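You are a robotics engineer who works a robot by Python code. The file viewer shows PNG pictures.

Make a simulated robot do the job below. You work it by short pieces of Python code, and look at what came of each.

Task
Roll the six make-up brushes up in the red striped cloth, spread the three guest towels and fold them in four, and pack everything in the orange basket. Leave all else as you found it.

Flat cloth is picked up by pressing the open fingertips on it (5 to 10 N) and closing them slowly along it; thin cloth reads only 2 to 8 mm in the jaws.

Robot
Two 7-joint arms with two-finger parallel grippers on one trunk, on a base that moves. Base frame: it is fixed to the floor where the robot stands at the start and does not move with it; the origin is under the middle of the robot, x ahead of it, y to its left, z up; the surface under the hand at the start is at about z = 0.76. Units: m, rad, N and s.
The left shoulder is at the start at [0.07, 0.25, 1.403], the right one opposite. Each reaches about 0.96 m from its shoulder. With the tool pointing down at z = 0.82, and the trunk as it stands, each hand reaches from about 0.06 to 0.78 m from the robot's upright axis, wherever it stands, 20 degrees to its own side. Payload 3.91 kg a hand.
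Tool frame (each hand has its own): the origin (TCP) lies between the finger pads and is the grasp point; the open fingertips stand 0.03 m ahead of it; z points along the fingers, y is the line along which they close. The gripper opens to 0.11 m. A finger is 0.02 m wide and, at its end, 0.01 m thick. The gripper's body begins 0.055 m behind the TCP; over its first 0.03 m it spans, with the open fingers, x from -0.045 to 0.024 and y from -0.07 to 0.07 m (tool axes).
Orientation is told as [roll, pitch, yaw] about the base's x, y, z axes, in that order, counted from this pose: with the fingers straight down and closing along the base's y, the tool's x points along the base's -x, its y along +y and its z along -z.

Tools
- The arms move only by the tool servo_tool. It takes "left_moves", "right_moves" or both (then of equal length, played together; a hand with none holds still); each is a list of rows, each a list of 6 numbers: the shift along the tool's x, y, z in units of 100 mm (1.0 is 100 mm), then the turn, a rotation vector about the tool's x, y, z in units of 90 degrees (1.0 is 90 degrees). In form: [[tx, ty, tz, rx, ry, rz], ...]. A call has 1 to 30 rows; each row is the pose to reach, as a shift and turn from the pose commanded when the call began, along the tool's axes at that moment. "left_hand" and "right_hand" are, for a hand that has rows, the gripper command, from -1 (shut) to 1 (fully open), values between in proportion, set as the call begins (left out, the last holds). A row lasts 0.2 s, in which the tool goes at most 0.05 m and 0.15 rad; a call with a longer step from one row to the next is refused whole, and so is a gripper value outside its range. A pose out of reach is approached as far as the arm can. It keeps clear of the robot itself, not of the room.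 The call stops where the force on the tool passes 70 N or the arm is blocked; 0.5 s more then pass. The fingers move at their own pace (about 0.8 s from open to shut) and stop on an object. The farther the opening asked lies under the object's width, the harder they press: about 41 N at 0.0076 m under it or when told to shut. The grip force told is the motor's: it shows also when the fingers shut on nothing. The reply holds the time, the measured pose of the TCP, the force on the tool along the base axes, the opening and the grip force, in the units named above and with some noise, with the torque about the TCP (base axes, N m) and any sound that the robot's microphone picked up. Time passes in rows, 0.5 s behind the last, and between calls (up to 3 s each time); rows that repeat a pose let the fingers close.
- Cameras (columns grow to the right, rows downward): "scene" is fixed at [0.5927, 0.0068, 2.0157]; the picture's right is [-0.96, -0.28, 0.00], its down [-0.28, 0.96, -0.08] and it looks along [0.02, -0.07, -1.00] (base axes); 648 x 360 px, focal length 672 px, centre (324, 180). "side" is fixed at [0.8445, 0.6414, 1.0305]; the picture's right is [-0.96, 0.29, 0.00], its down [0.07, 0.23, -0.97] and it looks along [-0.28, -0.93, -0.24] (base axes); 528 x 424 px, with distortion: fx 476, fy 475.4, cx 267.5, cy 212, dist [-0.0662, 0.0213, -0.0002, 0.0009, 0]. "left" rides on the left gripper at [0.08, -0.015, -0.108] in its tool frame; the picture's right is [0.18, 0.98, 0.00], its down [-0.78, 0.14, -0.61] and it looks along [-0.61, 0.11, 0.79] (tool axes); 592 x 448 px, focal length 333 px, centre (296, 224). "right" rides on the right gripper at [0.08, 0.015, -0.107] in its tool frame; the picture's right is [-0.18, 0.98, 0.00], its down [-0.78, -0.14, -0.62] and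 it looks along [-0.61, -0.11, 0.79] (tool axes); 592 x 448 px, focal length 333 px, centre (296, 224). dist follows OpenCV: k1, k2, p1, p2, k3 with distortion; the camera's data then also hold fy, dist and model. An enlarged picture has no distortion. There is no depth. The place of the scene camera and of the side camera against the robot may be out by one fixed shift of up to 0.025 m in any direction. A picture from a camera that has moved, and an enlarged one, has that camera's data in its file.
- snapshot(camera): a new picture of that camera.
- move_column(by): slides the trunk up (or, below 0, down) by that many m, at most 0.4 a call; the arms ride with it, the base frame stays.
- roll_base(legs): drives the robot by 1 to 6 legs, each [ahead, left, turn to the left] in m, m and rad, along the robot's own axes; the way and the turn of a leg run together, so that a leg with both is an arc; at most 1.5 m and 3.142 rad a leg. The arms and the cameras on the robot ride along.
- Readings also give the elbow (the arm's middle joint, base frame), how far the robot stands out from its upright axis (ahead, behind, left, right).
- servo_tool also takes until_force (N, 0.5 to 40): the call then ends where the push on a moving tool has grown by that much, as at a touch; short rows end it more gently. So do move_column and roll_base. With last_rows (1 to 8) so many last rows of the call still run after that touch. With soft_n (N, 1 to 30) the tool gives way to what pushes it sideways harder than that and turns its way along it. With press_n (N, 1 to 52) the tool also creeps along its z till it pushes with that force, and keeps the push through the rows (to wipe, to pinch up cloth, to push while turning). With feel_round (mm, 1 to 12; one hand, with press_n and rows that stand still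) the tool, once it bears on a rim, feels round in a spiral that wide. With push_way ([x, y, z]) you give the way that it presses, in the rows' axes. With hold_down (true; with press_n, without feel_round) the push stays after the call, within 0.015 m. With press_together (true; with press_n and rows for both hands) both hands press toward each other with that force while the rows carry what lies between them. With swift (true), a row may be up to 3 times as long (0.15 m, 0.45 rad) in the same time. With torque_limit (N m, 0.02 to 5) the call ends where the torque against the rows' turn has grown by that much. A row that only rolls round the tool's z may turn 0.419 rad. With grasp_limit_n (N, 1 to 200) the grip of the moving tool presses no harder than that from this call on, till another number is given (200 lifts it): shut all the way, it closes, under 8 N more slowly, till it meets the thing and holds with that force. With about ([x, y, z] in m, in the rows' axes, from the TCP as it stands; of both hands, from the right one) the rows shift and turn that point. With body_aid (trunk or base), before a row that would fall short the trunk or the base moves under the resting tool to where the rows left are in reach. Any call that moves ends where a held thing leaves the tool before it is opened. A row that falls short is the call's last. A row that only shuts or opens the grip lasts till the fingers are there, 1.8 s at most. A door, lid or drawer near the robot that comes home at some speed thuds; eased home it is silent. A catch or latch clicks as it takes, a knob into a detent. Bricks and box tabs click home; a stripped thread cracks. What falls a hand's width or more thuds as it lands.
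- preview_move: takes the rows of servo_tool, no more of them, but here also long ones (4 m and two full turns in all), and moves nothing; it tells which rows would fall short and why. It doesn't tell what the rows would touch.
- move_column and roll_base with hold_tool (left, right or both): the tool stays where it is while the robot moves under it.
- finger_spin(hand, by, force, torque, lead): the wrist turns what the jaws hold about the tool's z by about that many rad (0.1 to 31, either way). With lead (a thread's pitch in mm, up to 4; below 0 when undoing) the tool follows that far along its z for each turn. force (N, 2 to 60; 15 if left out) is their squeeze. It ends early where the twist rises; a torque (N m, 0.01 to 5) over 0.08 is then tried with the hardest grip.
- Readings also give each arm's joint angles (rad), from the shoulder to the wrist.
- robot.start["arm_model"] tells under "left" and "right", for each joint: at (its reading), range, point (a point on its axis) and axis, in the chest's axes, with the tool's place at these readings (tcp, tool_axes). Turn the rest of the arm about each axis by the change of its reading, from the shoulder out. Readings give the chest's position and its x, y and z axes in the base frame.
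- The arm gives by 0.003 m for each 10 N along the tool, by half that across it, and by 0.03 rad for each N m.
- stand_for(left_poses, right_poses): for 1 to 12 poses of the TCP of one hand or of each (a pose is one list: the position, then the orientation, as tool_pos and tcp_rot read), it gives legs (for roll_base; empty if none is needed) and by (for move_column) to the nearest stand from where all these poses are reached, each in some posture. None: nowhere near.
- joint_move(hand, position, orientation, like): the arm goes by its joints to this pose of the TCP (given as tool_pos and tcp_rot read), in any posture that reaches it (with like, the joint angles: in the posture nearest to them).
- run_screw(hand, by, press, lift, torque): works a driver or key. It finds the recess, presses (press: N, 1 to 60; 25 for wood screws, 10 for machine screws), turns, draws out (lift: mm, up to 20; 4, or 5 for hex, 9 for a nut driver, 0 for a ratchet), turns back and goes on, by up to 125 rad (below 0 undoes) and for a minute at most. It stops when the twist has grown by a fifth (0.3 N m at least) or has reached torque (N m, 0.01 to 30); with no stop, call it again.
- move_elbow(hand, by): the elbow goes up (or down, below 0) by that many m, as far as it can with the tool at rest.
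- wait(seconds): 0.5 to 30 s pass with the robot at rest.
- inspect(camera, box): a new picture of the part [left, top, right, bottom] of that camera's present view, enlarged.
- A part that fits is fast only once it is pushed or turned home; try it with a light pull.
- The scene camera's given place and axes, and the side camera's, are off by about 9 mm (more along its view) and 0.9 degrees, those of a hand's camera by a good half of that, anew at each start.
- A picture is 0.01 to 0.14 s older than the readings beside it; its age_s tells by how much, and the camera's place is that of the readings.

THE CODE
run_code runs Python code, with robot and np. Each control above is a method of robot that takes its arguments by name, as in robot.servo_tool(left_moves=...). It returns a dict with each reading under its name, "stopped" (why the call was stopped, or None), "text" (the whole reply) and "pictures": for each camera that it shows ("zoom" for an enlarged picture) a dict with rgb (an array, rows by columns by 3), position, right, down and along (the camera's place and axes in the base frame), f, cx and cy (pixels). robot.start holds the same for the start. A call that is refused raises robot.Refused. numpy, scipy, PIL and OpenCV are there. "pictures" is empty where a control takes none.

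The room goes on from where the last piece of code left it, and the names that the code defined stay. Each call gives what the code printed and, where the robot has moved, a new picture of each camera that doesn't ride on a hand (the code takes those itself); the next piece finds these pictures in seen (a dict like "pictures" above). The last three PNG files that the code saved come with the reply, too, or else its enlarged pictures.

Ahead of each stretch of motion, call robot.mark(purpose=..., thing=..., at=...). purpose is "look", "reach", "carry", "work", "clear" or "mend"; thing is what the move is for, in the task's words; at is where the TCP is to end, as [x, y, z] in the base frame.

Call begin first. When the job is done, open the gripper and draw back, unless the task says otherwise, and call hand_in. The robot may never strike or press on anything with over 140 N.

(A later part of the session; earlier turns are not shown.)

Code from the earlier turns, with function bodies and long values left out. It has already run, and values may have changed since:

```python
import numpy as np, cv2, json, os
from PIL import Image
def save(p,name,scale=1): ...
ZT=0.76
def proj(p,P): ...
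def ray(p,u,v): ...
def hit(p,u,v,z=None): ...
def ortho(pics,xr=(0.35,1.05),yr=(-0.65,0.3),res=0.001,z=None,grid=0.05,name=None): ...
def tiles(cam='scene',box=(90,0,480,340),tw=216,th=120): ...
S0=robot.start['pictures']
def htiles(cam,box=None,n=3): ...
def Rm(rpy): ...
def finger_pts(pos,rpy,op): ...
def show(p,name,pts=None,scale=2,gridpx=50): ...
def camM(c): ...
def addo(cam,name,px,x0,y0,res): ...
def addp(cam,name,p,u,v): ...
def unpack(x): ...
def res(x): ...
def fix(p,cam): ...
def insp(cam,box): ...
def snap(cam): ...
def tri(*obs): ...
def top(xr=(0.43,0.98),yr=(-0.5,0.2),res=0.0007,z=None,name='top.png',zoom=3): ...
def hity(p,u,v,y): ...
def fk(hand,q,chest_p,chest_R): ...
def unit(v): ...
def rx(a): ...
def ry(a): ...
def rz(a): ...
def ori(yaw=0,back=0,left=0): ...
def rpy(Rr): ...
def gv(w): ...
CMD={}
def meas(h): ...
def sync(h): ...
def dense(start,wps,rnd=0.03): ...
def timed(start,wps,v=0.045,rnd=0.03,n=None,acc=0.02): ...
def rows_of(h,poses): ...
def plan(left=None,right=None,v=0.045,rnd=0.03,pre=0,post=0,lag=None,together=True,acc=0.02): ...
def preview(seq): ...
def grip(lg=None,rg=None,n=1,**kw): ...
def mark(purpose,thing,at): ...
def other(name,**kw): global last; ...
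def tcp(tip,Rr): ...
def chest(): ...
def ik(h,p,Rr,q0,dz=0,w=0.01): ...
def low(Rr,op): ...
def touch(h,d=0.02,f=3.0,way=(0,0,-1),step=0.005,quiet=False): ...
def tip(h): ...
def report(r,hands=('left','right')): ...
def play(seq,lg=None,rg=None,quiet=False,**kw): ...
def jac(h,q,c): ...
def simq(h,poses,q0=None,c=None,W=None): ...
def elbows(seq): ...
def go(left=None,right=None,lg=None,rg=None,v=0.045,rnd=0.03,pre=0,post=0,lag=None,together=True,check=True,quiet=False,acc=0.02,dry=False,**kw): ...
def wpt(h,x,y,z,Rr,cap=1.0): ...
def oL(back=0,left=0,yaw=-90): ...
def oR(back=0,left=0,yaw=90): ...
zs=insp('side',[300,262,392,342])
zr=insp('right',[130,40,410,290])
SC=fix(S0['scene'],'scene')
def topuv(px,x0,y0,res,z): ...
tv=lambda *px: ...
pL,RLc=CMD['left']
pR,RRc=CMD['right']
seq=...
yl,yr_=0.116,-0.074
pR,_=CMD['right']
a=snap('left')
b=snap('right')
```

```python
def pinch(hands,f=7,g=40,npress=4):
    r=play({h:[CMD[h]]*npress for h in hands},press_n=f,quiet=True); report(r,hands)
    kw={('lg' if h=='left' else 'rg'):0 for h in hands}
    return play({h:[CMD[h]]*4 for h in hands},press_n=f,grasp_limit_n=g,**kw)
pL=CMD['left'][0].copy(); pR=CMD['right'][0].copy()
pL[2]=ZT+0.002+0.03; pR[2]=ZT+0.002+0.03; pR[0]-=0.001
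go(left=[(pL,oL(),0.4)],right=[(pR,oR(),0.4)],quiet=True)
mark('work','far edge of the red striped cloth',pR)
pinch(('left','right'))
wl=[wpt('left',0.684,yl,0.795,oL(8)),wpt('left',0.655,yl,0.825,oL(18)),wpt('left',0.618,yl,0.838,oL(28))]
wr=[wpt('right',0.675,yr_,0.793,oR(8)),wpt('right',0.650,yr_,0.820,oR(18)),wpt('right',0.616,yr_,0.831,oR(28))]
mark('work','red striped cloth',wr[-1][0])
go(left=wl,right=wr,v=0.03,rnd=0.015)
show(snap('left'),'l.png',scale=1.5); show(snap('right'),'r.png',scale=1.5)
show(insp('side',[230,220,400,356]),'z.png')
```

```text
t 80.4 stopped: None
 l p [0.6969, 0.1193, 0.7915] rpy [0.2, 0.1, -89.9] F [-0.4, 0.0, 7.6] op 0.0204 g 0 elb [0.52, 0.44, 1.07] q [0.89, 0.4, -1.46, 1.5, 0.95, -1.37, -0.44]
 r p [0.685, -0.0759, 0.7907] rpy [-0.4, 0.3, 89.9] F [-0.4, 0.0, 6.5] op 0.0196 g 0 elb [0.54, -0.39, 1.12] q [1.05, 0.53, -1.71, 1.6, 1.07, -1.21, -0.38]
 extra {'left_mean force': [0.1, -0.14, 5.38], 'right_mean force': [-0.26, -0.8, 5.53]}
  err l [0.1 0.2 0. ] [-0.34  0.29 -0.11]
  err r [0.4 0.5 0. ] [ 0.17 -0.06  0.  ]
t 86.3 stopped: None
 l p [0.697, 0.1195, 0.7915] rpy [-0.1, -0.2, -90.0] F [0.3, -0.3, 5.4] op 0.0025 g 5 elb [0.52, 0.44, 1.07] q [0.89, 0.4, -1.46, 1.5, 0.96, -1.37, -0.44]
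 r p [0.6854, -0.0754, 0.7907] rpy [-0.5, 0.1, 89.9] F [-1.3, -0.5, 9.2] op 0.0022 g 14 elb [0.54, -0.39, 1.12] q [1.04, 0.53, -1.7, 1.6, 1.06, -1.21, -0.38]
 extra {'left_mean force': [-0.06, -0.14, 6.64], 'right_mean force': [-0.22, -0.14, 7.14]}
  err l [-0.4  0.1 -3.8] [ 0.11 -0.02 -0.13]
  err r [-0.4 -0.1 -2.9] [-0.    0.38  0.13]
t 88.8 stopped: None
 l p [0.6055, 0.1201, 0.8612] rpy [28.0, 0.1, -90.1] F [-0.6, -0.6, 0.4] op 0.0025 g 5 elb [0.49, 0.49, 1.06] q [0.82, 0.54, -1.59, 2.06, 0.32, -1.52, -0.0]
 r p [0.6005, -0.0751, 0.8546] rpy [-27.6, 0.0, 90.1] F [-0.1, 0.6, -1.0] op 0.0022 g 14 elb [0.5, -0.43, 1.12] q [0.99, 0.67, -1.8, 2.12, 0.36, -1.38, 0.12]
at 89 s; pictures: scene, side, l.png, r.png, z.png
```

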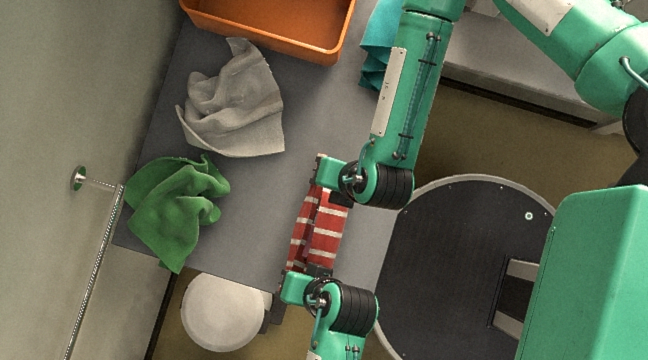

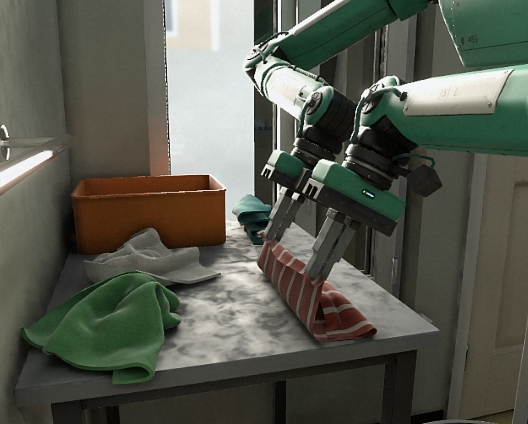

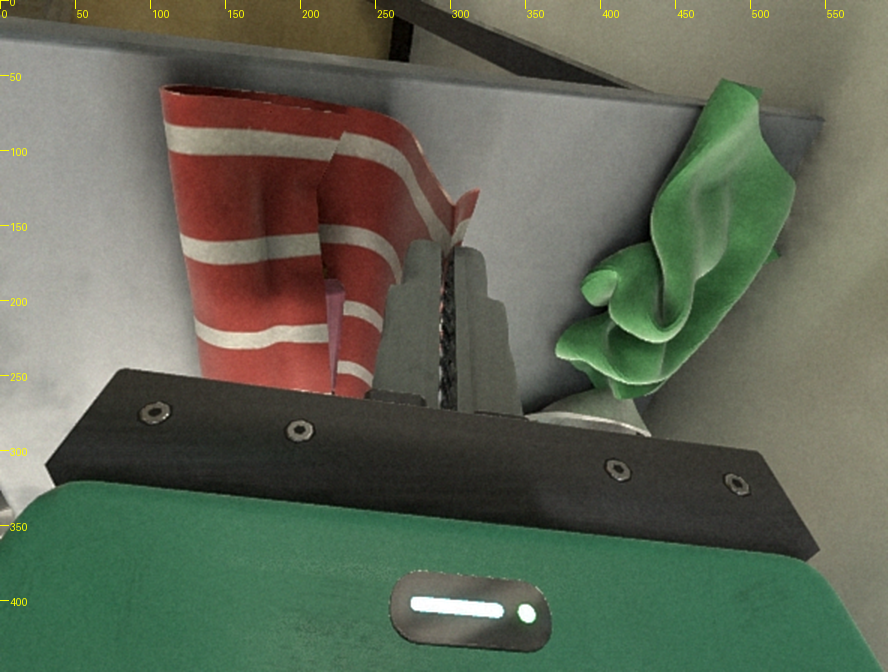

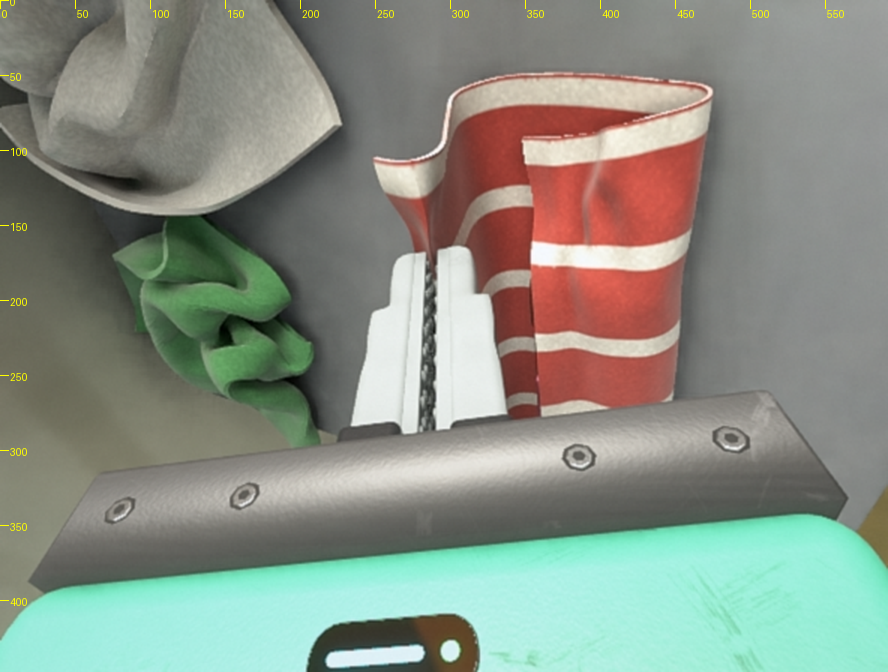

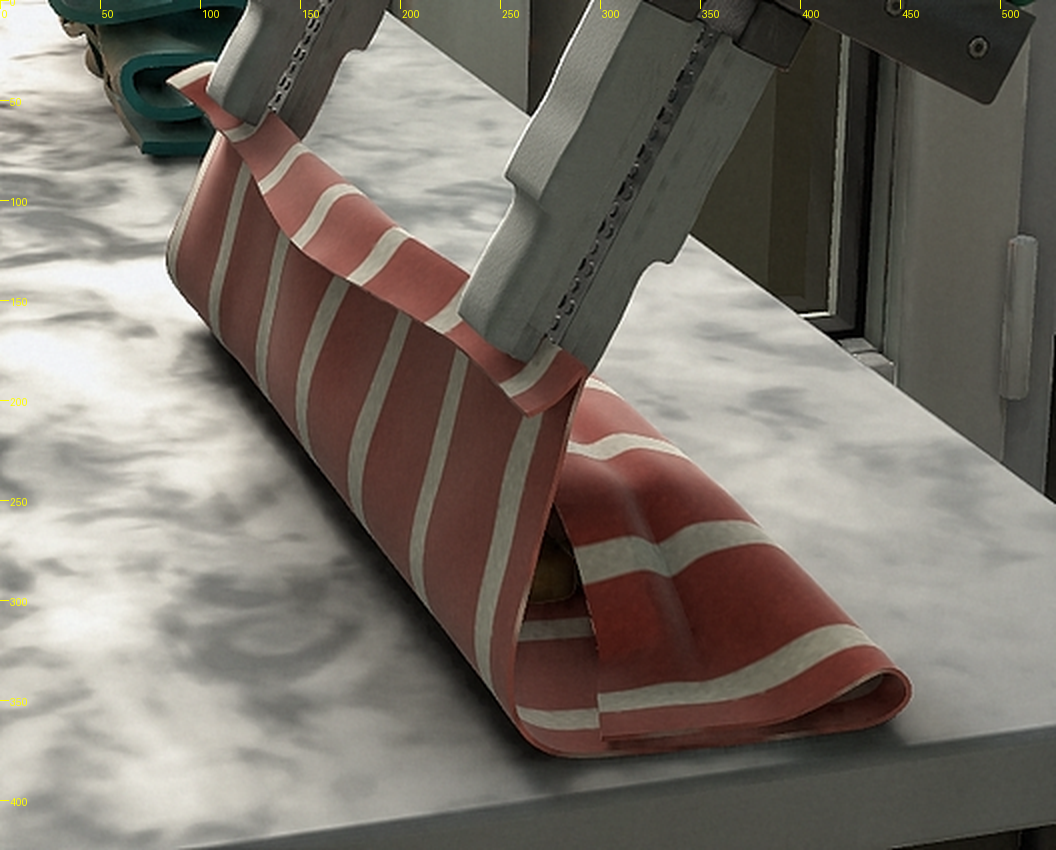

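```python
wl=[wpt('left',0.580,yl,0.836,oL(36)),wpt('left',0.550,yl,0.816,oL(46)),wpt('left',0.533,yl,0.790,oL(52))]
wr=[wpt('right',0.582,yr_,0.830,oR(36)),wpt('right',0.555,yr_,0.812,oR(46)),wpt('right',0.539,yr_,0.790,oR(52))]
mark('work','red striped cloth',wr[-1][0])
go(left=wl,right=wr,v=0.022,rnd=0.015)
show(snap('left'),'l.png',scale=1.5); show(snap('right'),'r.png',scale=1.5)
show(insp('side',[260,230,430,366]),'z.png')
```

```text
err l [-0.6 -0.4 -0.7] [ 0.23  0.03 -0.01]
  err r [ 0.5 -0.3 -0.1] [-0.29  0.32  0.01]
t 90.8 stopped: None
 l p [0.5108, 0.1196, 0.8083] rpy [52.0, 0.2, -90.0] F [-0.7, -0.6, 0.5] op 0.0025 g 5 elb [0.44, 0.47, 1.0] q [0.62, 0.5, -1.89, 2.05, -0.43, -1.66, 0.27]
 r p [0.5149, -0.0753, 0.8084] rpy [-51.7, 0.3, 90.0] F [-0.3, 1.1, -1.1] op 0.0022 g 14 elb [0.45, -0.41, 1.05] q [0.74, 0.61, -2.03, 2.1, -0.41, -1.61, 0.39]
at 93 s; pictures: scene, side, l.png, r.png, z.png
```

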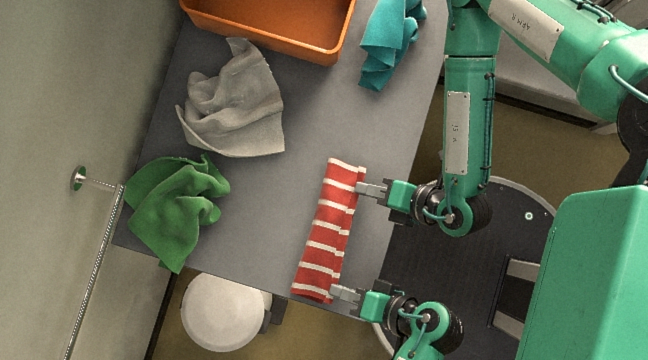

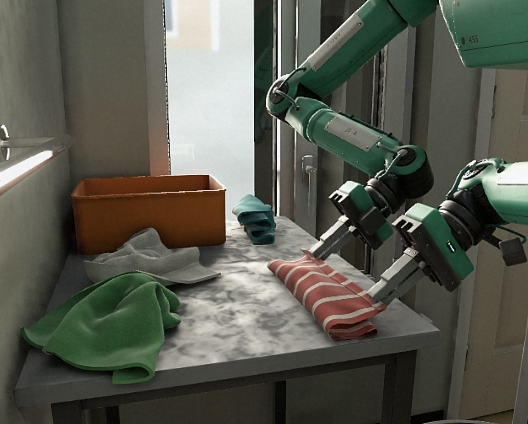

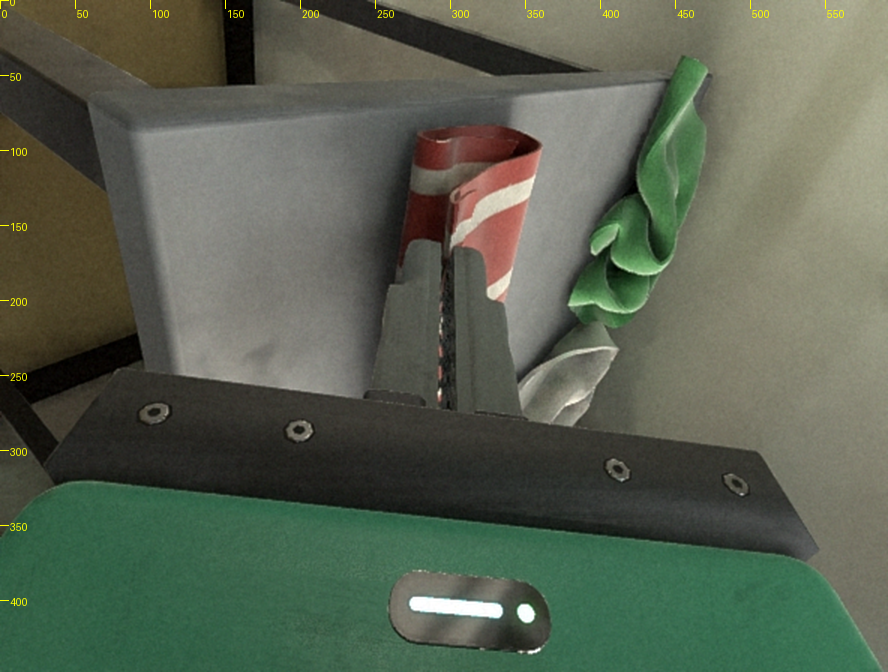

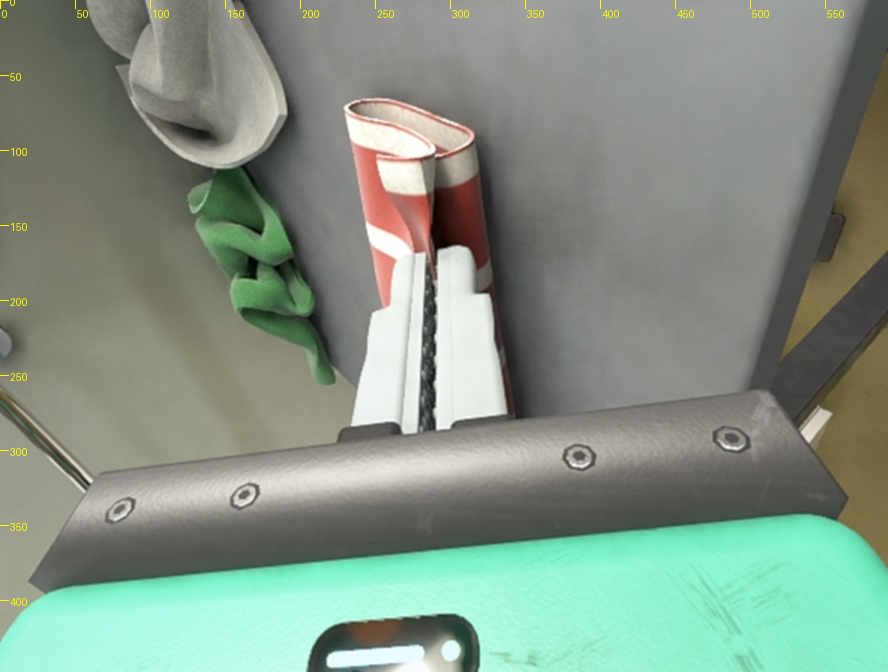

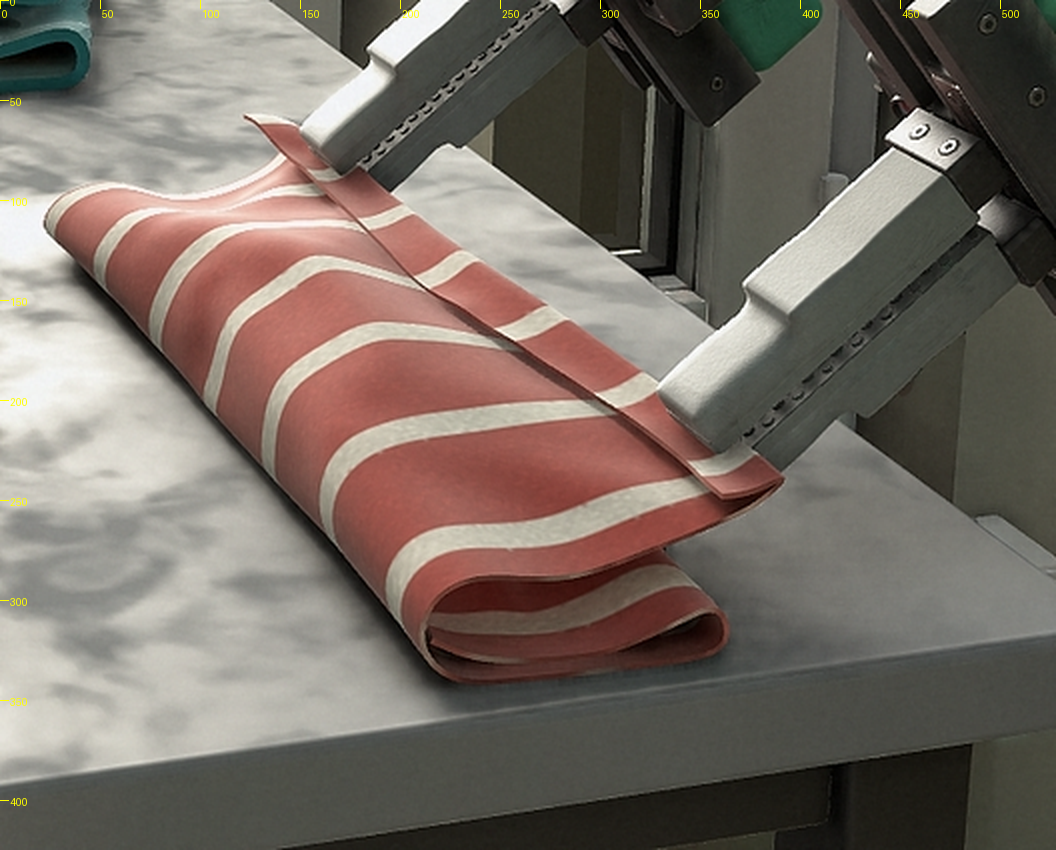

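```python
_=top((0.48,0.66),(-0.13,0.16),0.00025,0.78,zoom=6,name='top0.png')
wl=[wpt('left',0.519,yl,0.777,oL(52))]
wr=[wpt('right',0.525,yr_,0.777,oR(52))]
mark('work','red striped cloth',wr[-1][0])
go(left=wl,right=wr,v=0.008)
_=top((0.48,0.66),(-0.13,0.16),0.00025,0.78,zoom=6)
show(insp('side',[260,230,430,366]),'z.png')
```

```text
err l [ 0.1 -0.1  0.4] [0.17 0.09 0.1 ]
  err r [-0.7 -0.3  0.4] [-0.29  0.32  0.01]
t 99.7 stopped: None
 l p [0.4975, 0.1199, 0.7964] rpy [51.9, 0.2, -89.9] F [-0.6, -0.8, 0.4] op 0.0025 g 5 elb [0.43, 0.47, 1.0] q [0.59, 0.49, -1.91, 2.02, -0.46, -1.66, 0.29]
 r p [0.4997, -0.0753, 0.7959] rpy [-51.7, 0.3, 90.0] F [0.0, 0.6, -0.9] op 0.0022 g 14 elb [0.44, -0.41, 1.04] q [0.7, 0.6, -2.05, 2.08, -0.44, -1.62, 0.4]
at 100 s; pictures: scene, side, top0.png, top.png, z.png
```

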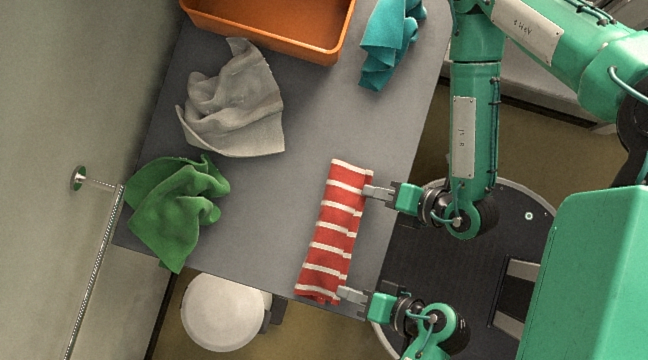

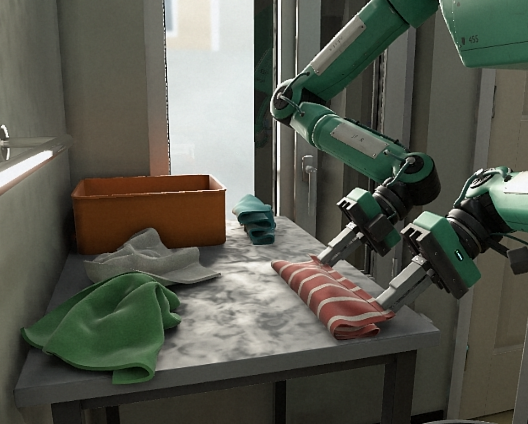

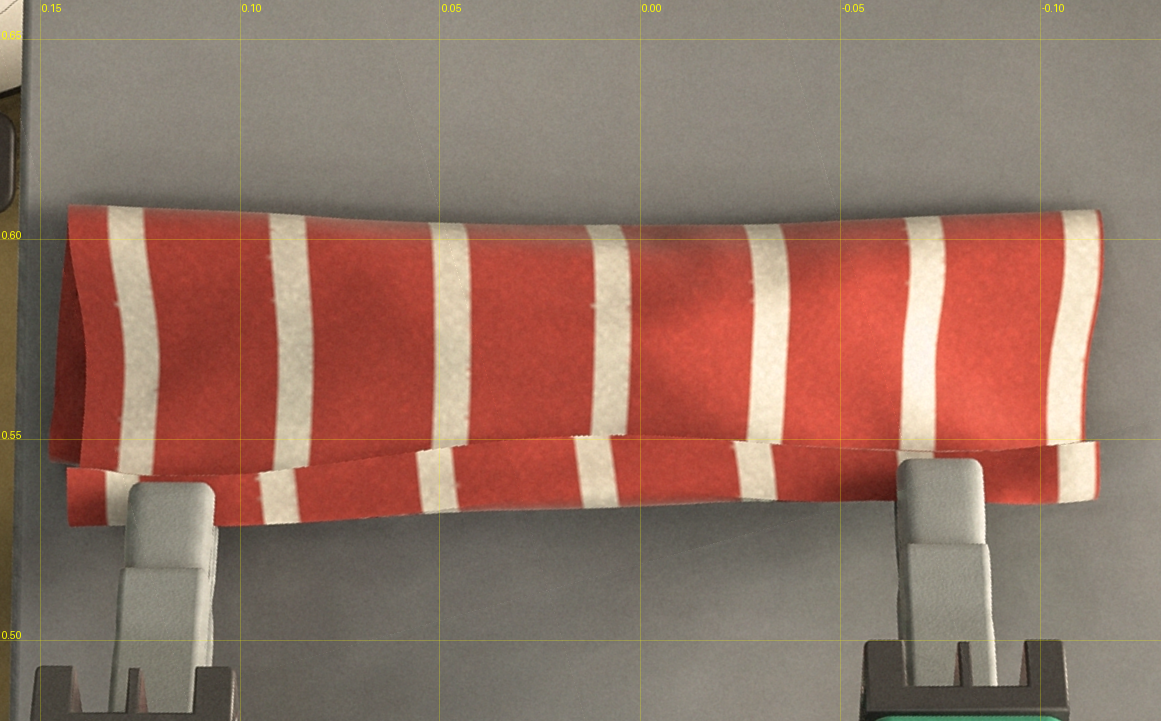

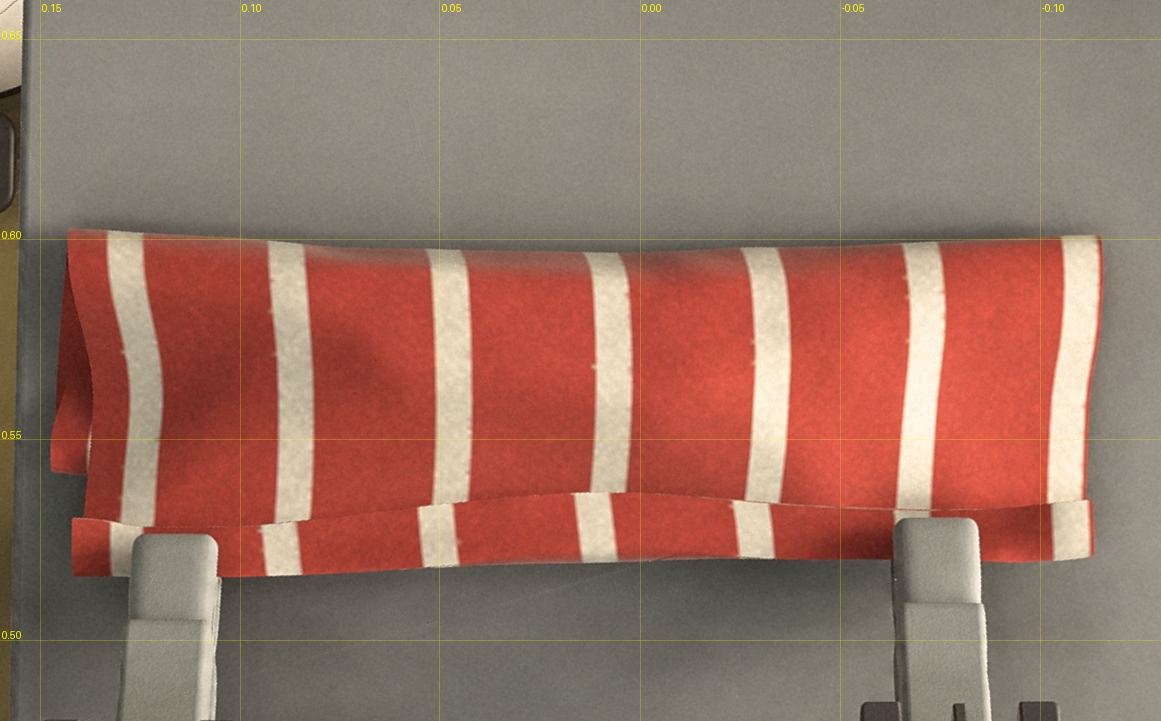

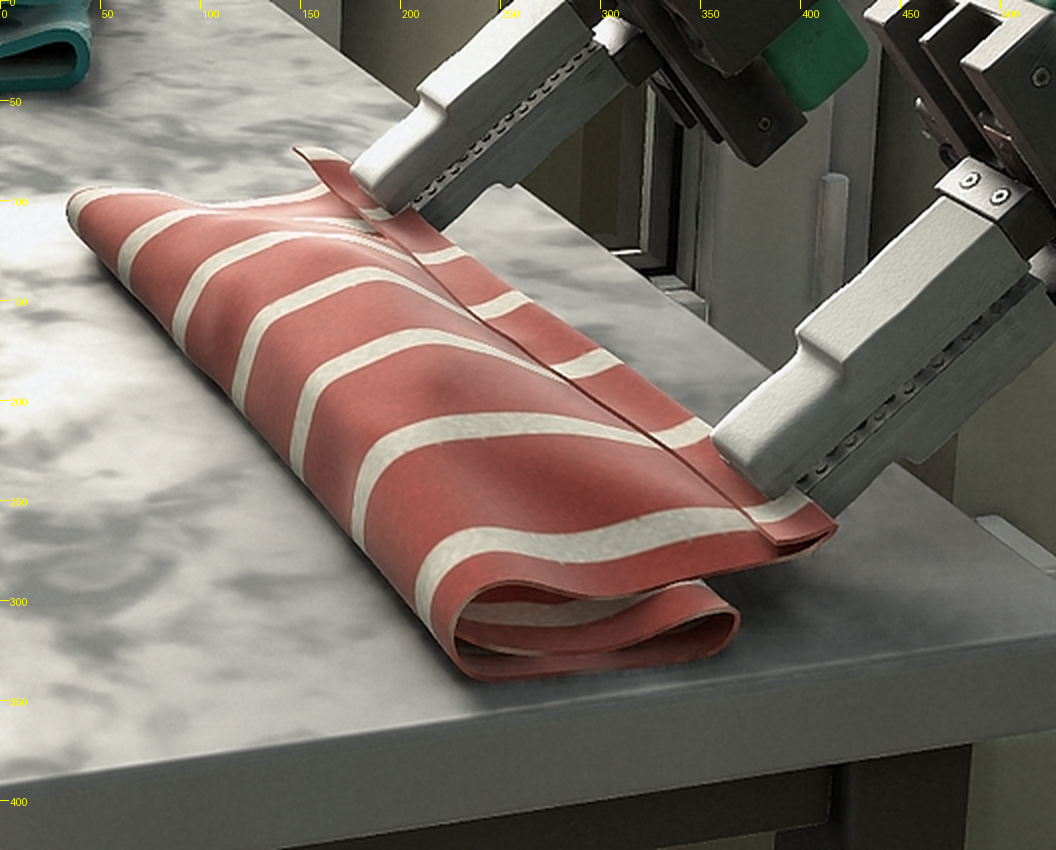

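```python
zs=insp('side',[260,230,430,366])
for nm,y,pts in[('S3',0.047,[(298,478),(303,400),(320,372),(370,350),(425,336),(480,347),(570,383)]),('S4',0.008,[(240,398),(243,340),(262,308),(320,285),(372,272),(420,288),(475,317)]),('S5',-0.032,[(180,340),(186,295),(205,266),(260,243),(305,233),(350,238),(410,258)])]:
    print(nm,[tuple(hity(zs,u/2,v/2,y)[[0,2]].round(3).tolist()) for u,v in pts])
show(insp('left',[240,60,400,200]),'l.png',scale=1.5); show(insp('right',[200,40,360,180]),'r.png',scale=1.5)
show(insp('side',[320,305,400,350]),'z.png')
```

```text
S3 [(0.596, 0.76), (0.595, 0.779), (0.591, 0.786), (0.579, 0.789), (0.565, 0.791), (0.552, 0.787), (0.528, 0.775)]
S4 [(0.596, 0.764), (0.595, 0.779), (0.59, 0.786), (0.576, 0.791), (0.562, 0.793), (0.549, 0.787), (0.535, 0.778)]
S5 [(0.597, 0.764), (0.596, 0.776), (0.591, 0.783), (0.576, 0.788), (0.564, 0.789), (0.551, 0.786), (0.535, 0.779)]
at 100 s; pictures: l.png, r.png, z.png
```

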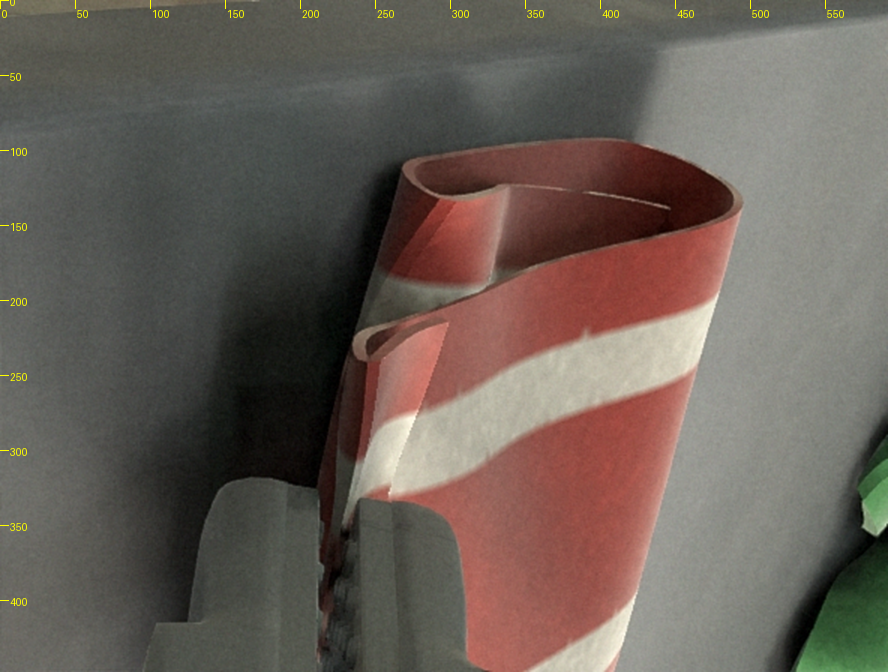

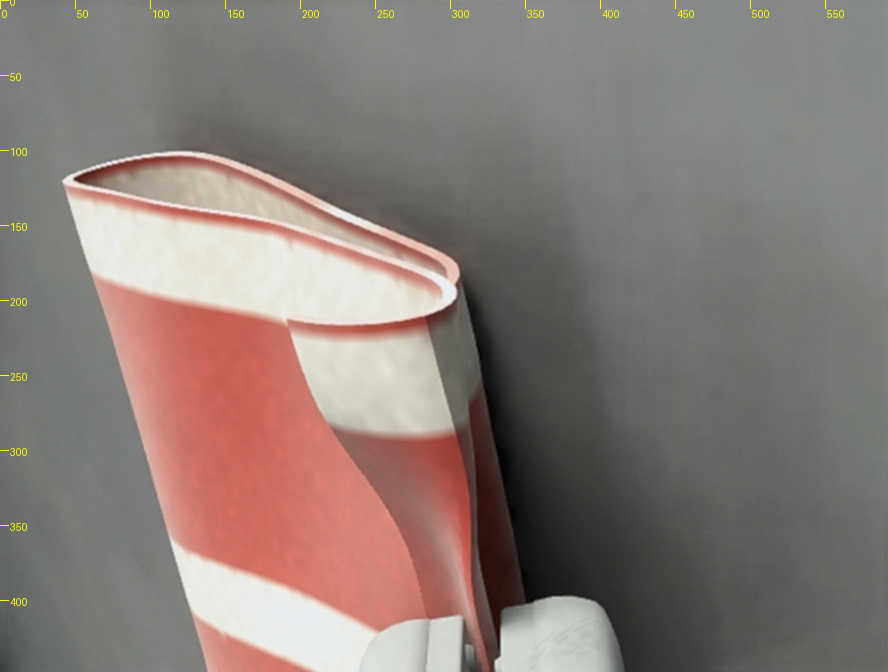

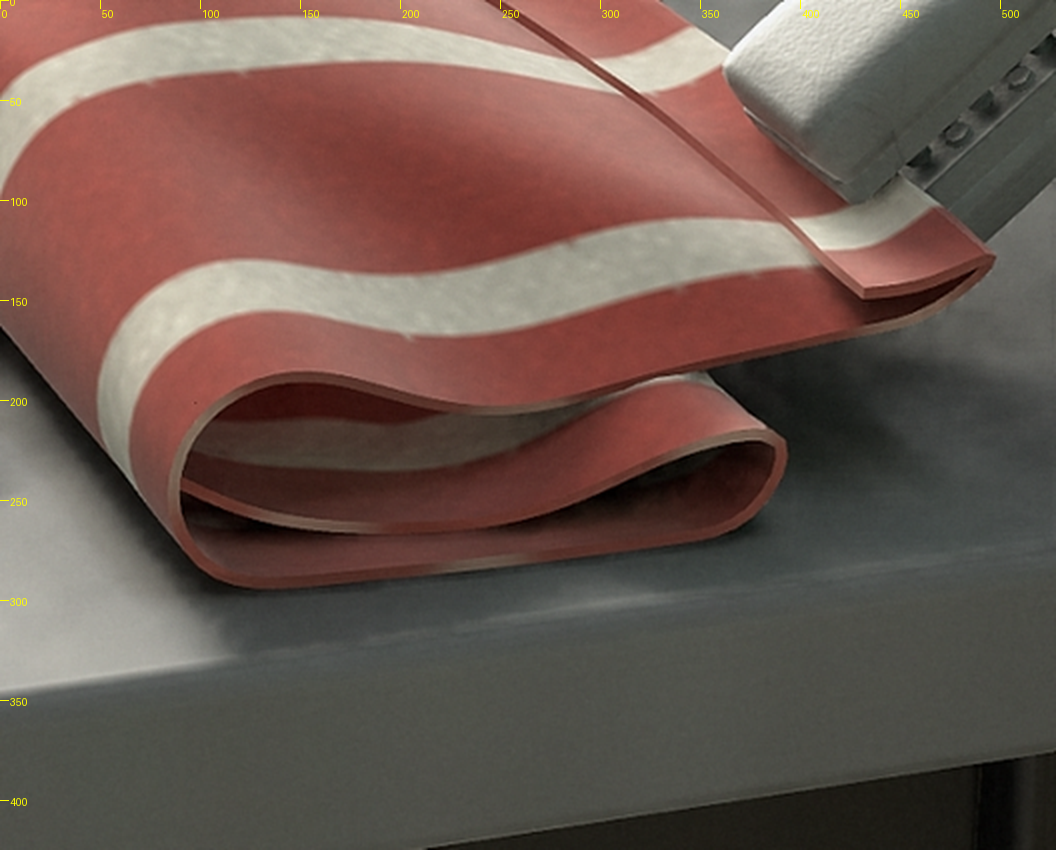

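```python
mark('clear','red striped cloth',[0.51,-0.03,0.85])
seq={h:[(CMD[h][0]+[-0.001,0,0.005],CMD[h][1])] for h in('left','right')}
play(seq,lg=0.020,rg=0.020,quiet=True)
pL,RLc=CMD['left']; pR,RRc=CMD['right']
go(left=[(pL+[-0.015,0,0.018],RLc),wpt('left',0.50,0.15,0.83,oL(20,8)),wpt('left',0.52,0.20,0.86,oL(0,10))],
   right=[(pR+[-0.015,0,0.018],RRc),wpt('right',0.51,-0.05,0.825,oR(20,-5)),wpt('right',0.535,-0.03,0.825,oR(0,-5))],rnd=0.015)
show(insp('side',[260,230,430,366]),'z.png'); show(snap('right'),'r.png',scale=1.5)
_=top((0.48,0.66),(-0.13,0.16),0.00025,0.775,zoom=6)
```

```text
err l [-0.6 -0.1  0.3] [ 0.49 -0.11  0.12]
  err r [ 0.2 -0.5 -0.5] [-0.07  0.23  0.2 ]
t 103.3 stopped: None
 l p [0.5214, 0.2091, 0.8903] rpy [0.1, -9.5, -89.9] F [-0.5, -0.3, 0.3] op 0.0204 g 0 elb [0.44, 0.6, 1.14] q [0.92, 0.89, -1.59, 2.25, 0.95, -1.27, -0.16]
 r p [0.5342, -0.0341, 0.8544] rpy [0.2, -4.9, 90.2] F [-0.5, -0.2, 0.5] op 0.0202 g 0 elb [0.51, -0.41, 1.11] q [0.97, 0.62, -1.69, 2.09, 0.91, -1.34, -0.02]
at 103 s; pictures: scene, side, z.png, r.png, top.png
```

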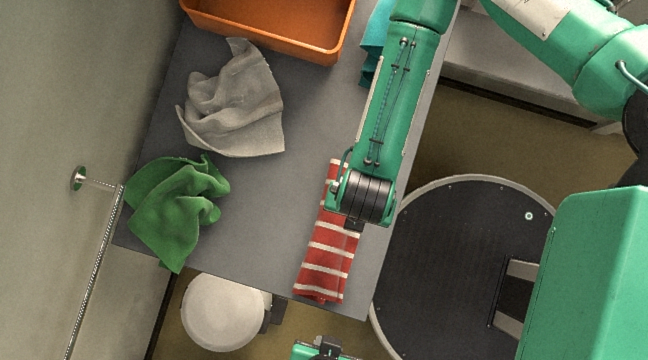

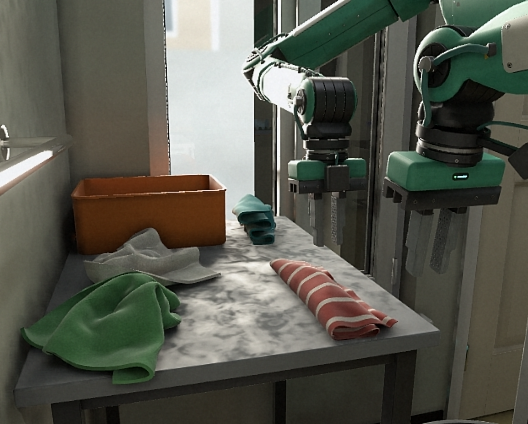

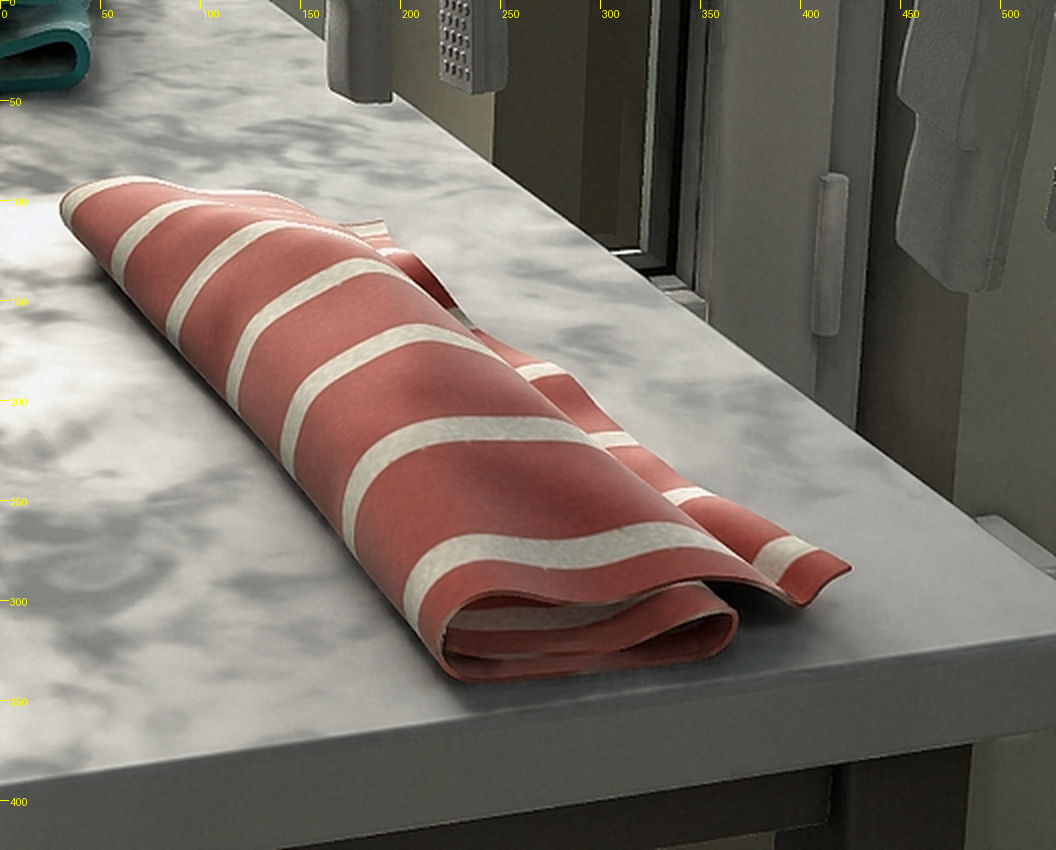

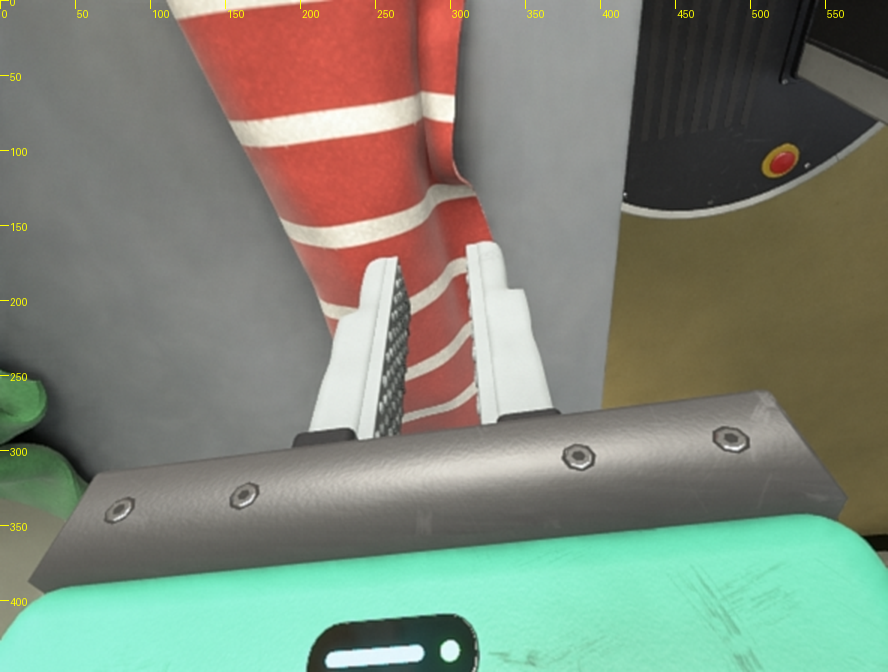

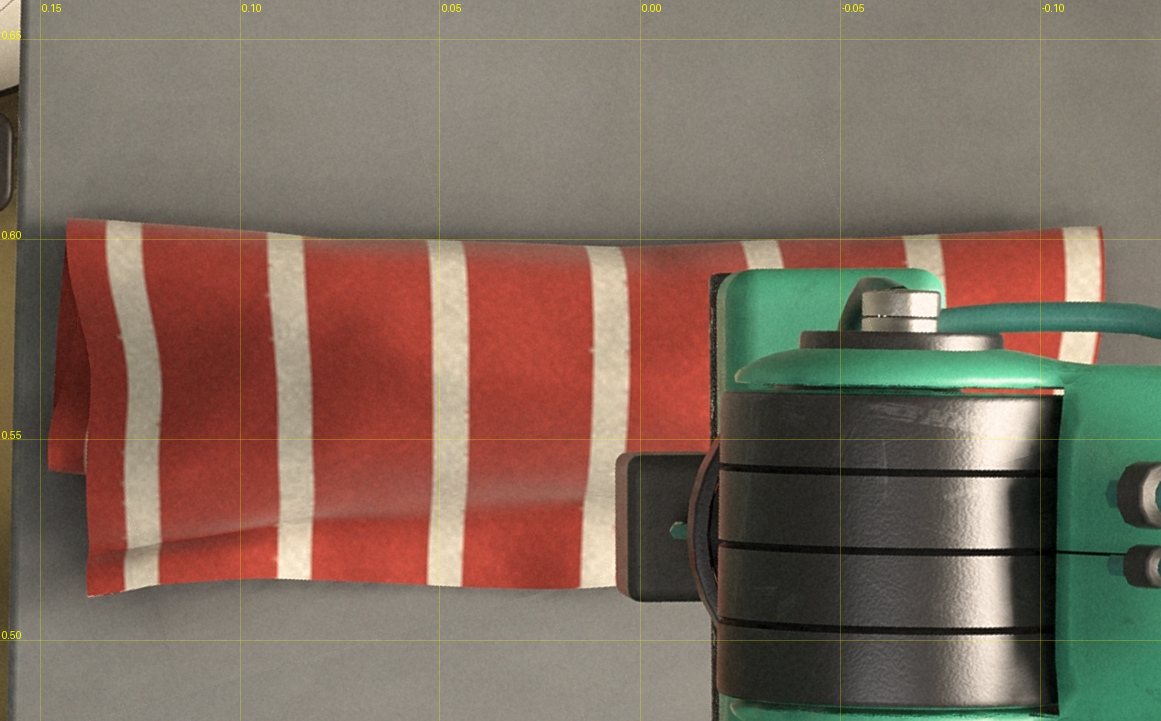

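```python
g=wpt('right',0.5705,0.016,0.7645,oR(),0.4)
mark('reach','rolled red striped cloth',g[0])
go(right=[wpt('right',0.569,0.014,0.815,oR()),g],rg=0.070,rnd=0.015)
show(insp('side',[260,230,430,366]),'z0.png')
grip(rg=0,grasp_limit_n=10)
show(insp('side',[260,230,430,366]),'z.png'); show(snap('right'),'r.png',scale=1.5)
```

```text
err r [0.6 0.2 0.5] [-0.    0.29  0.18]
t 105.5 stopped: None
 r p [0.5701, 0.0152, 0.795] rpy [0.3, 0.0, 90.2] F [0.0, 0.1, -0.1] op 0.0700 g 0 elb [0.53, -0.34, 1.08] q [0.95, 0.41, -1.73, 1.8, 0.9, -1.34, -0.06]
  err r [-0.4  0.4 -0.3] [-0.23  0.29  0.13]
t 107.7 stopped: None
 r p [0.5697, 0.0156, 0.7947] rpy [0.3, 0.2, 90.1] F [-0.6, 0.2, 1.1] op 0.0451 g 6 elb [0.53, -0.34, 1.08] q [0.94, 0.41, -1.73, 1.8, 0.9, -1.35, -0.06]
 extra {'left_mean force': [-0.28, -0.37, 0.24], 'right_mean force': [-0.19, -0.06, 0.34]}
at 109 s; pictures: scene, side, z0.png, z.png, r.png
```

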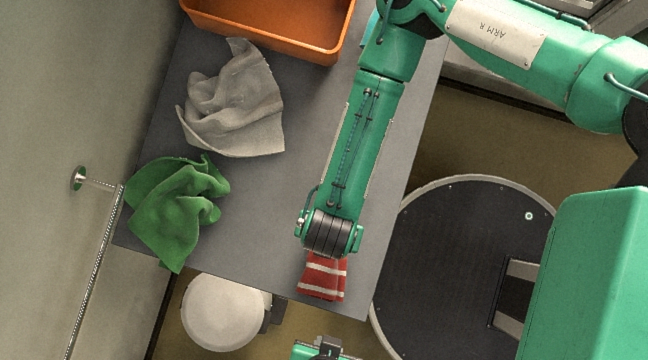

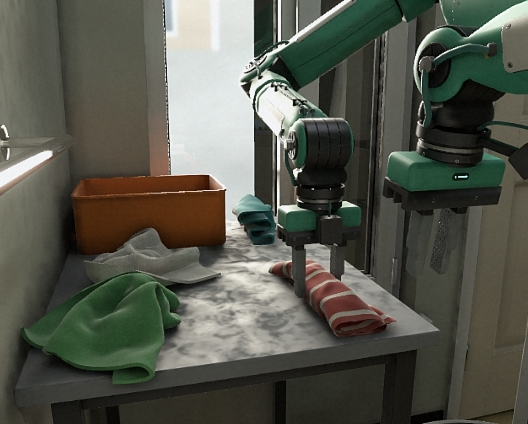

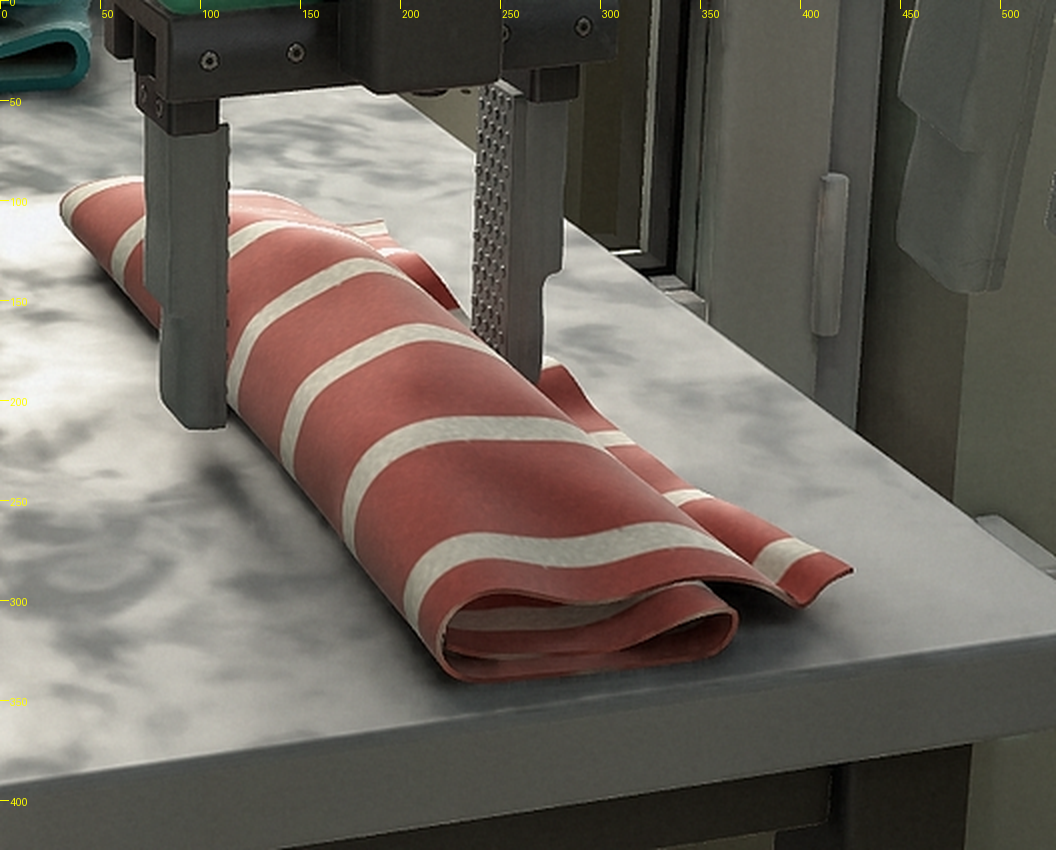

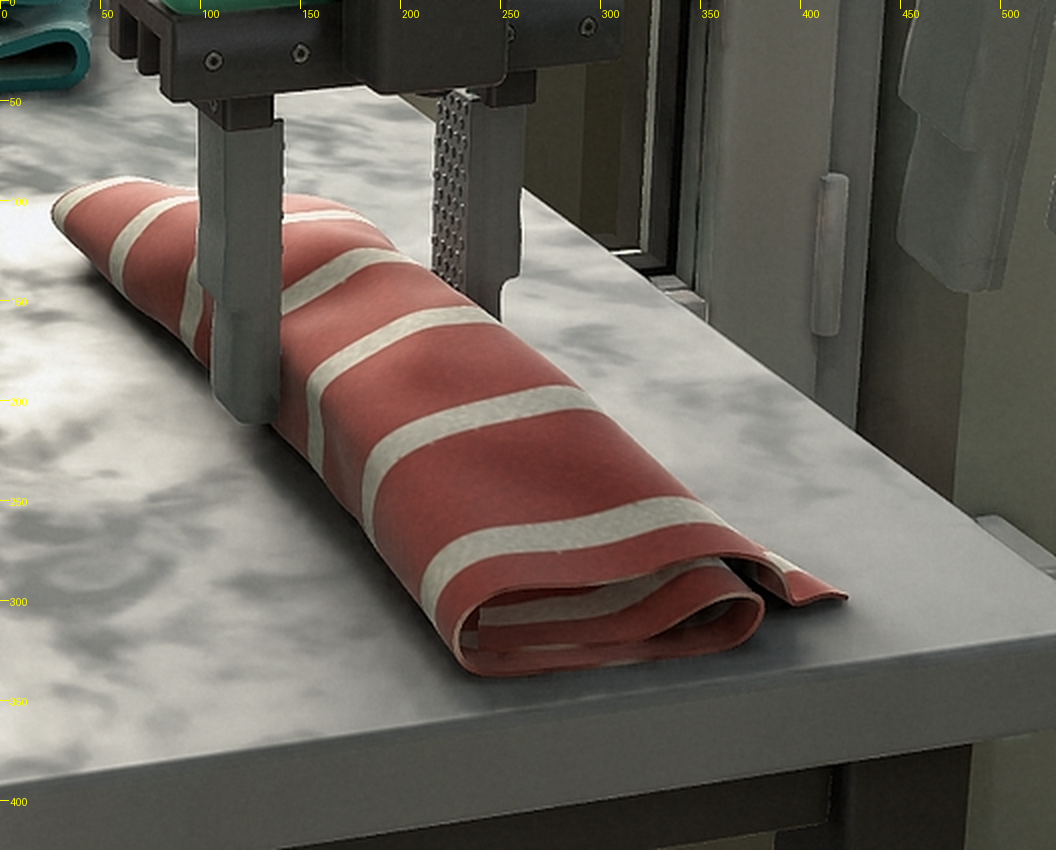

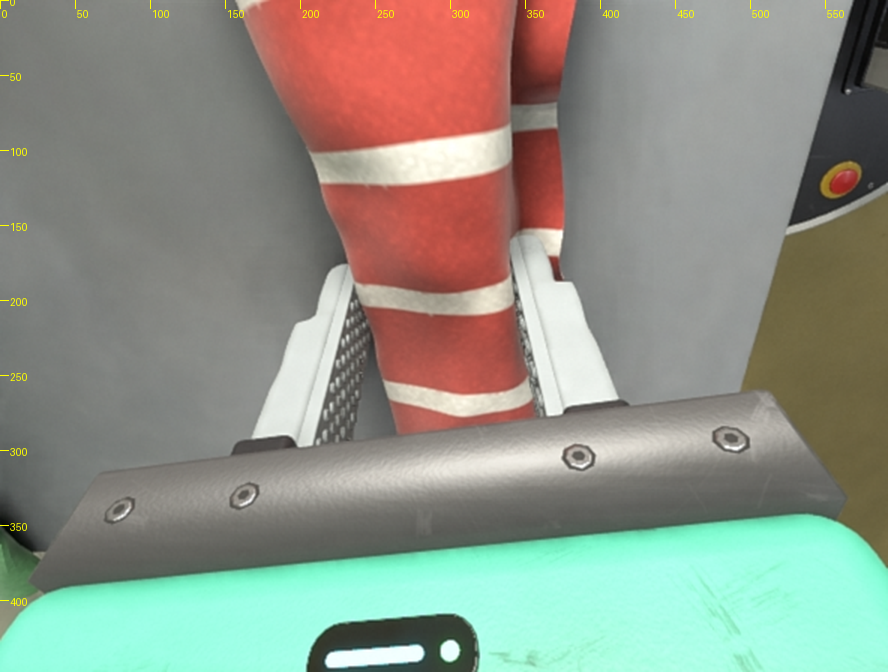

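```python
w=[wpt('right',0.572,0.014,0.790,oR(3)),wpt('right',0.590,0.005,0.830,oR(42))]
mark('carry','rolled red striped cloth',w[-1][0])
go(right=w,v=0.025,rnd=0.012)
show(insp('side',[240,190,410,326]),'z.png'); show(snap('right'),'r.png',scale=1.5)
_=top((0.50,0.68),(-0.14,0.16),0.00025,0.84,zoom=6)
```

```text
err r [  0.1   3.6 -12.5] [-0.16 15.3  -0.13]
t 111.7 stopped: stopped in row 8 (right hand): the held thing left the tool; the commanded pose is now the measured one
 r p [0.569, 0.0076, 0.8398] rpy [-26.7, 0.2, 89.9] F [0.0, 0.1, -0.7] op 0.0291 g 0 elb [0.53, -0.35, 1.09] q [0.96, 0.44, -1.84, 2.05, 0.36, -1.51, 0.24]
at 113 s; pictures: scene, side, z.png, r.png, top.png
```

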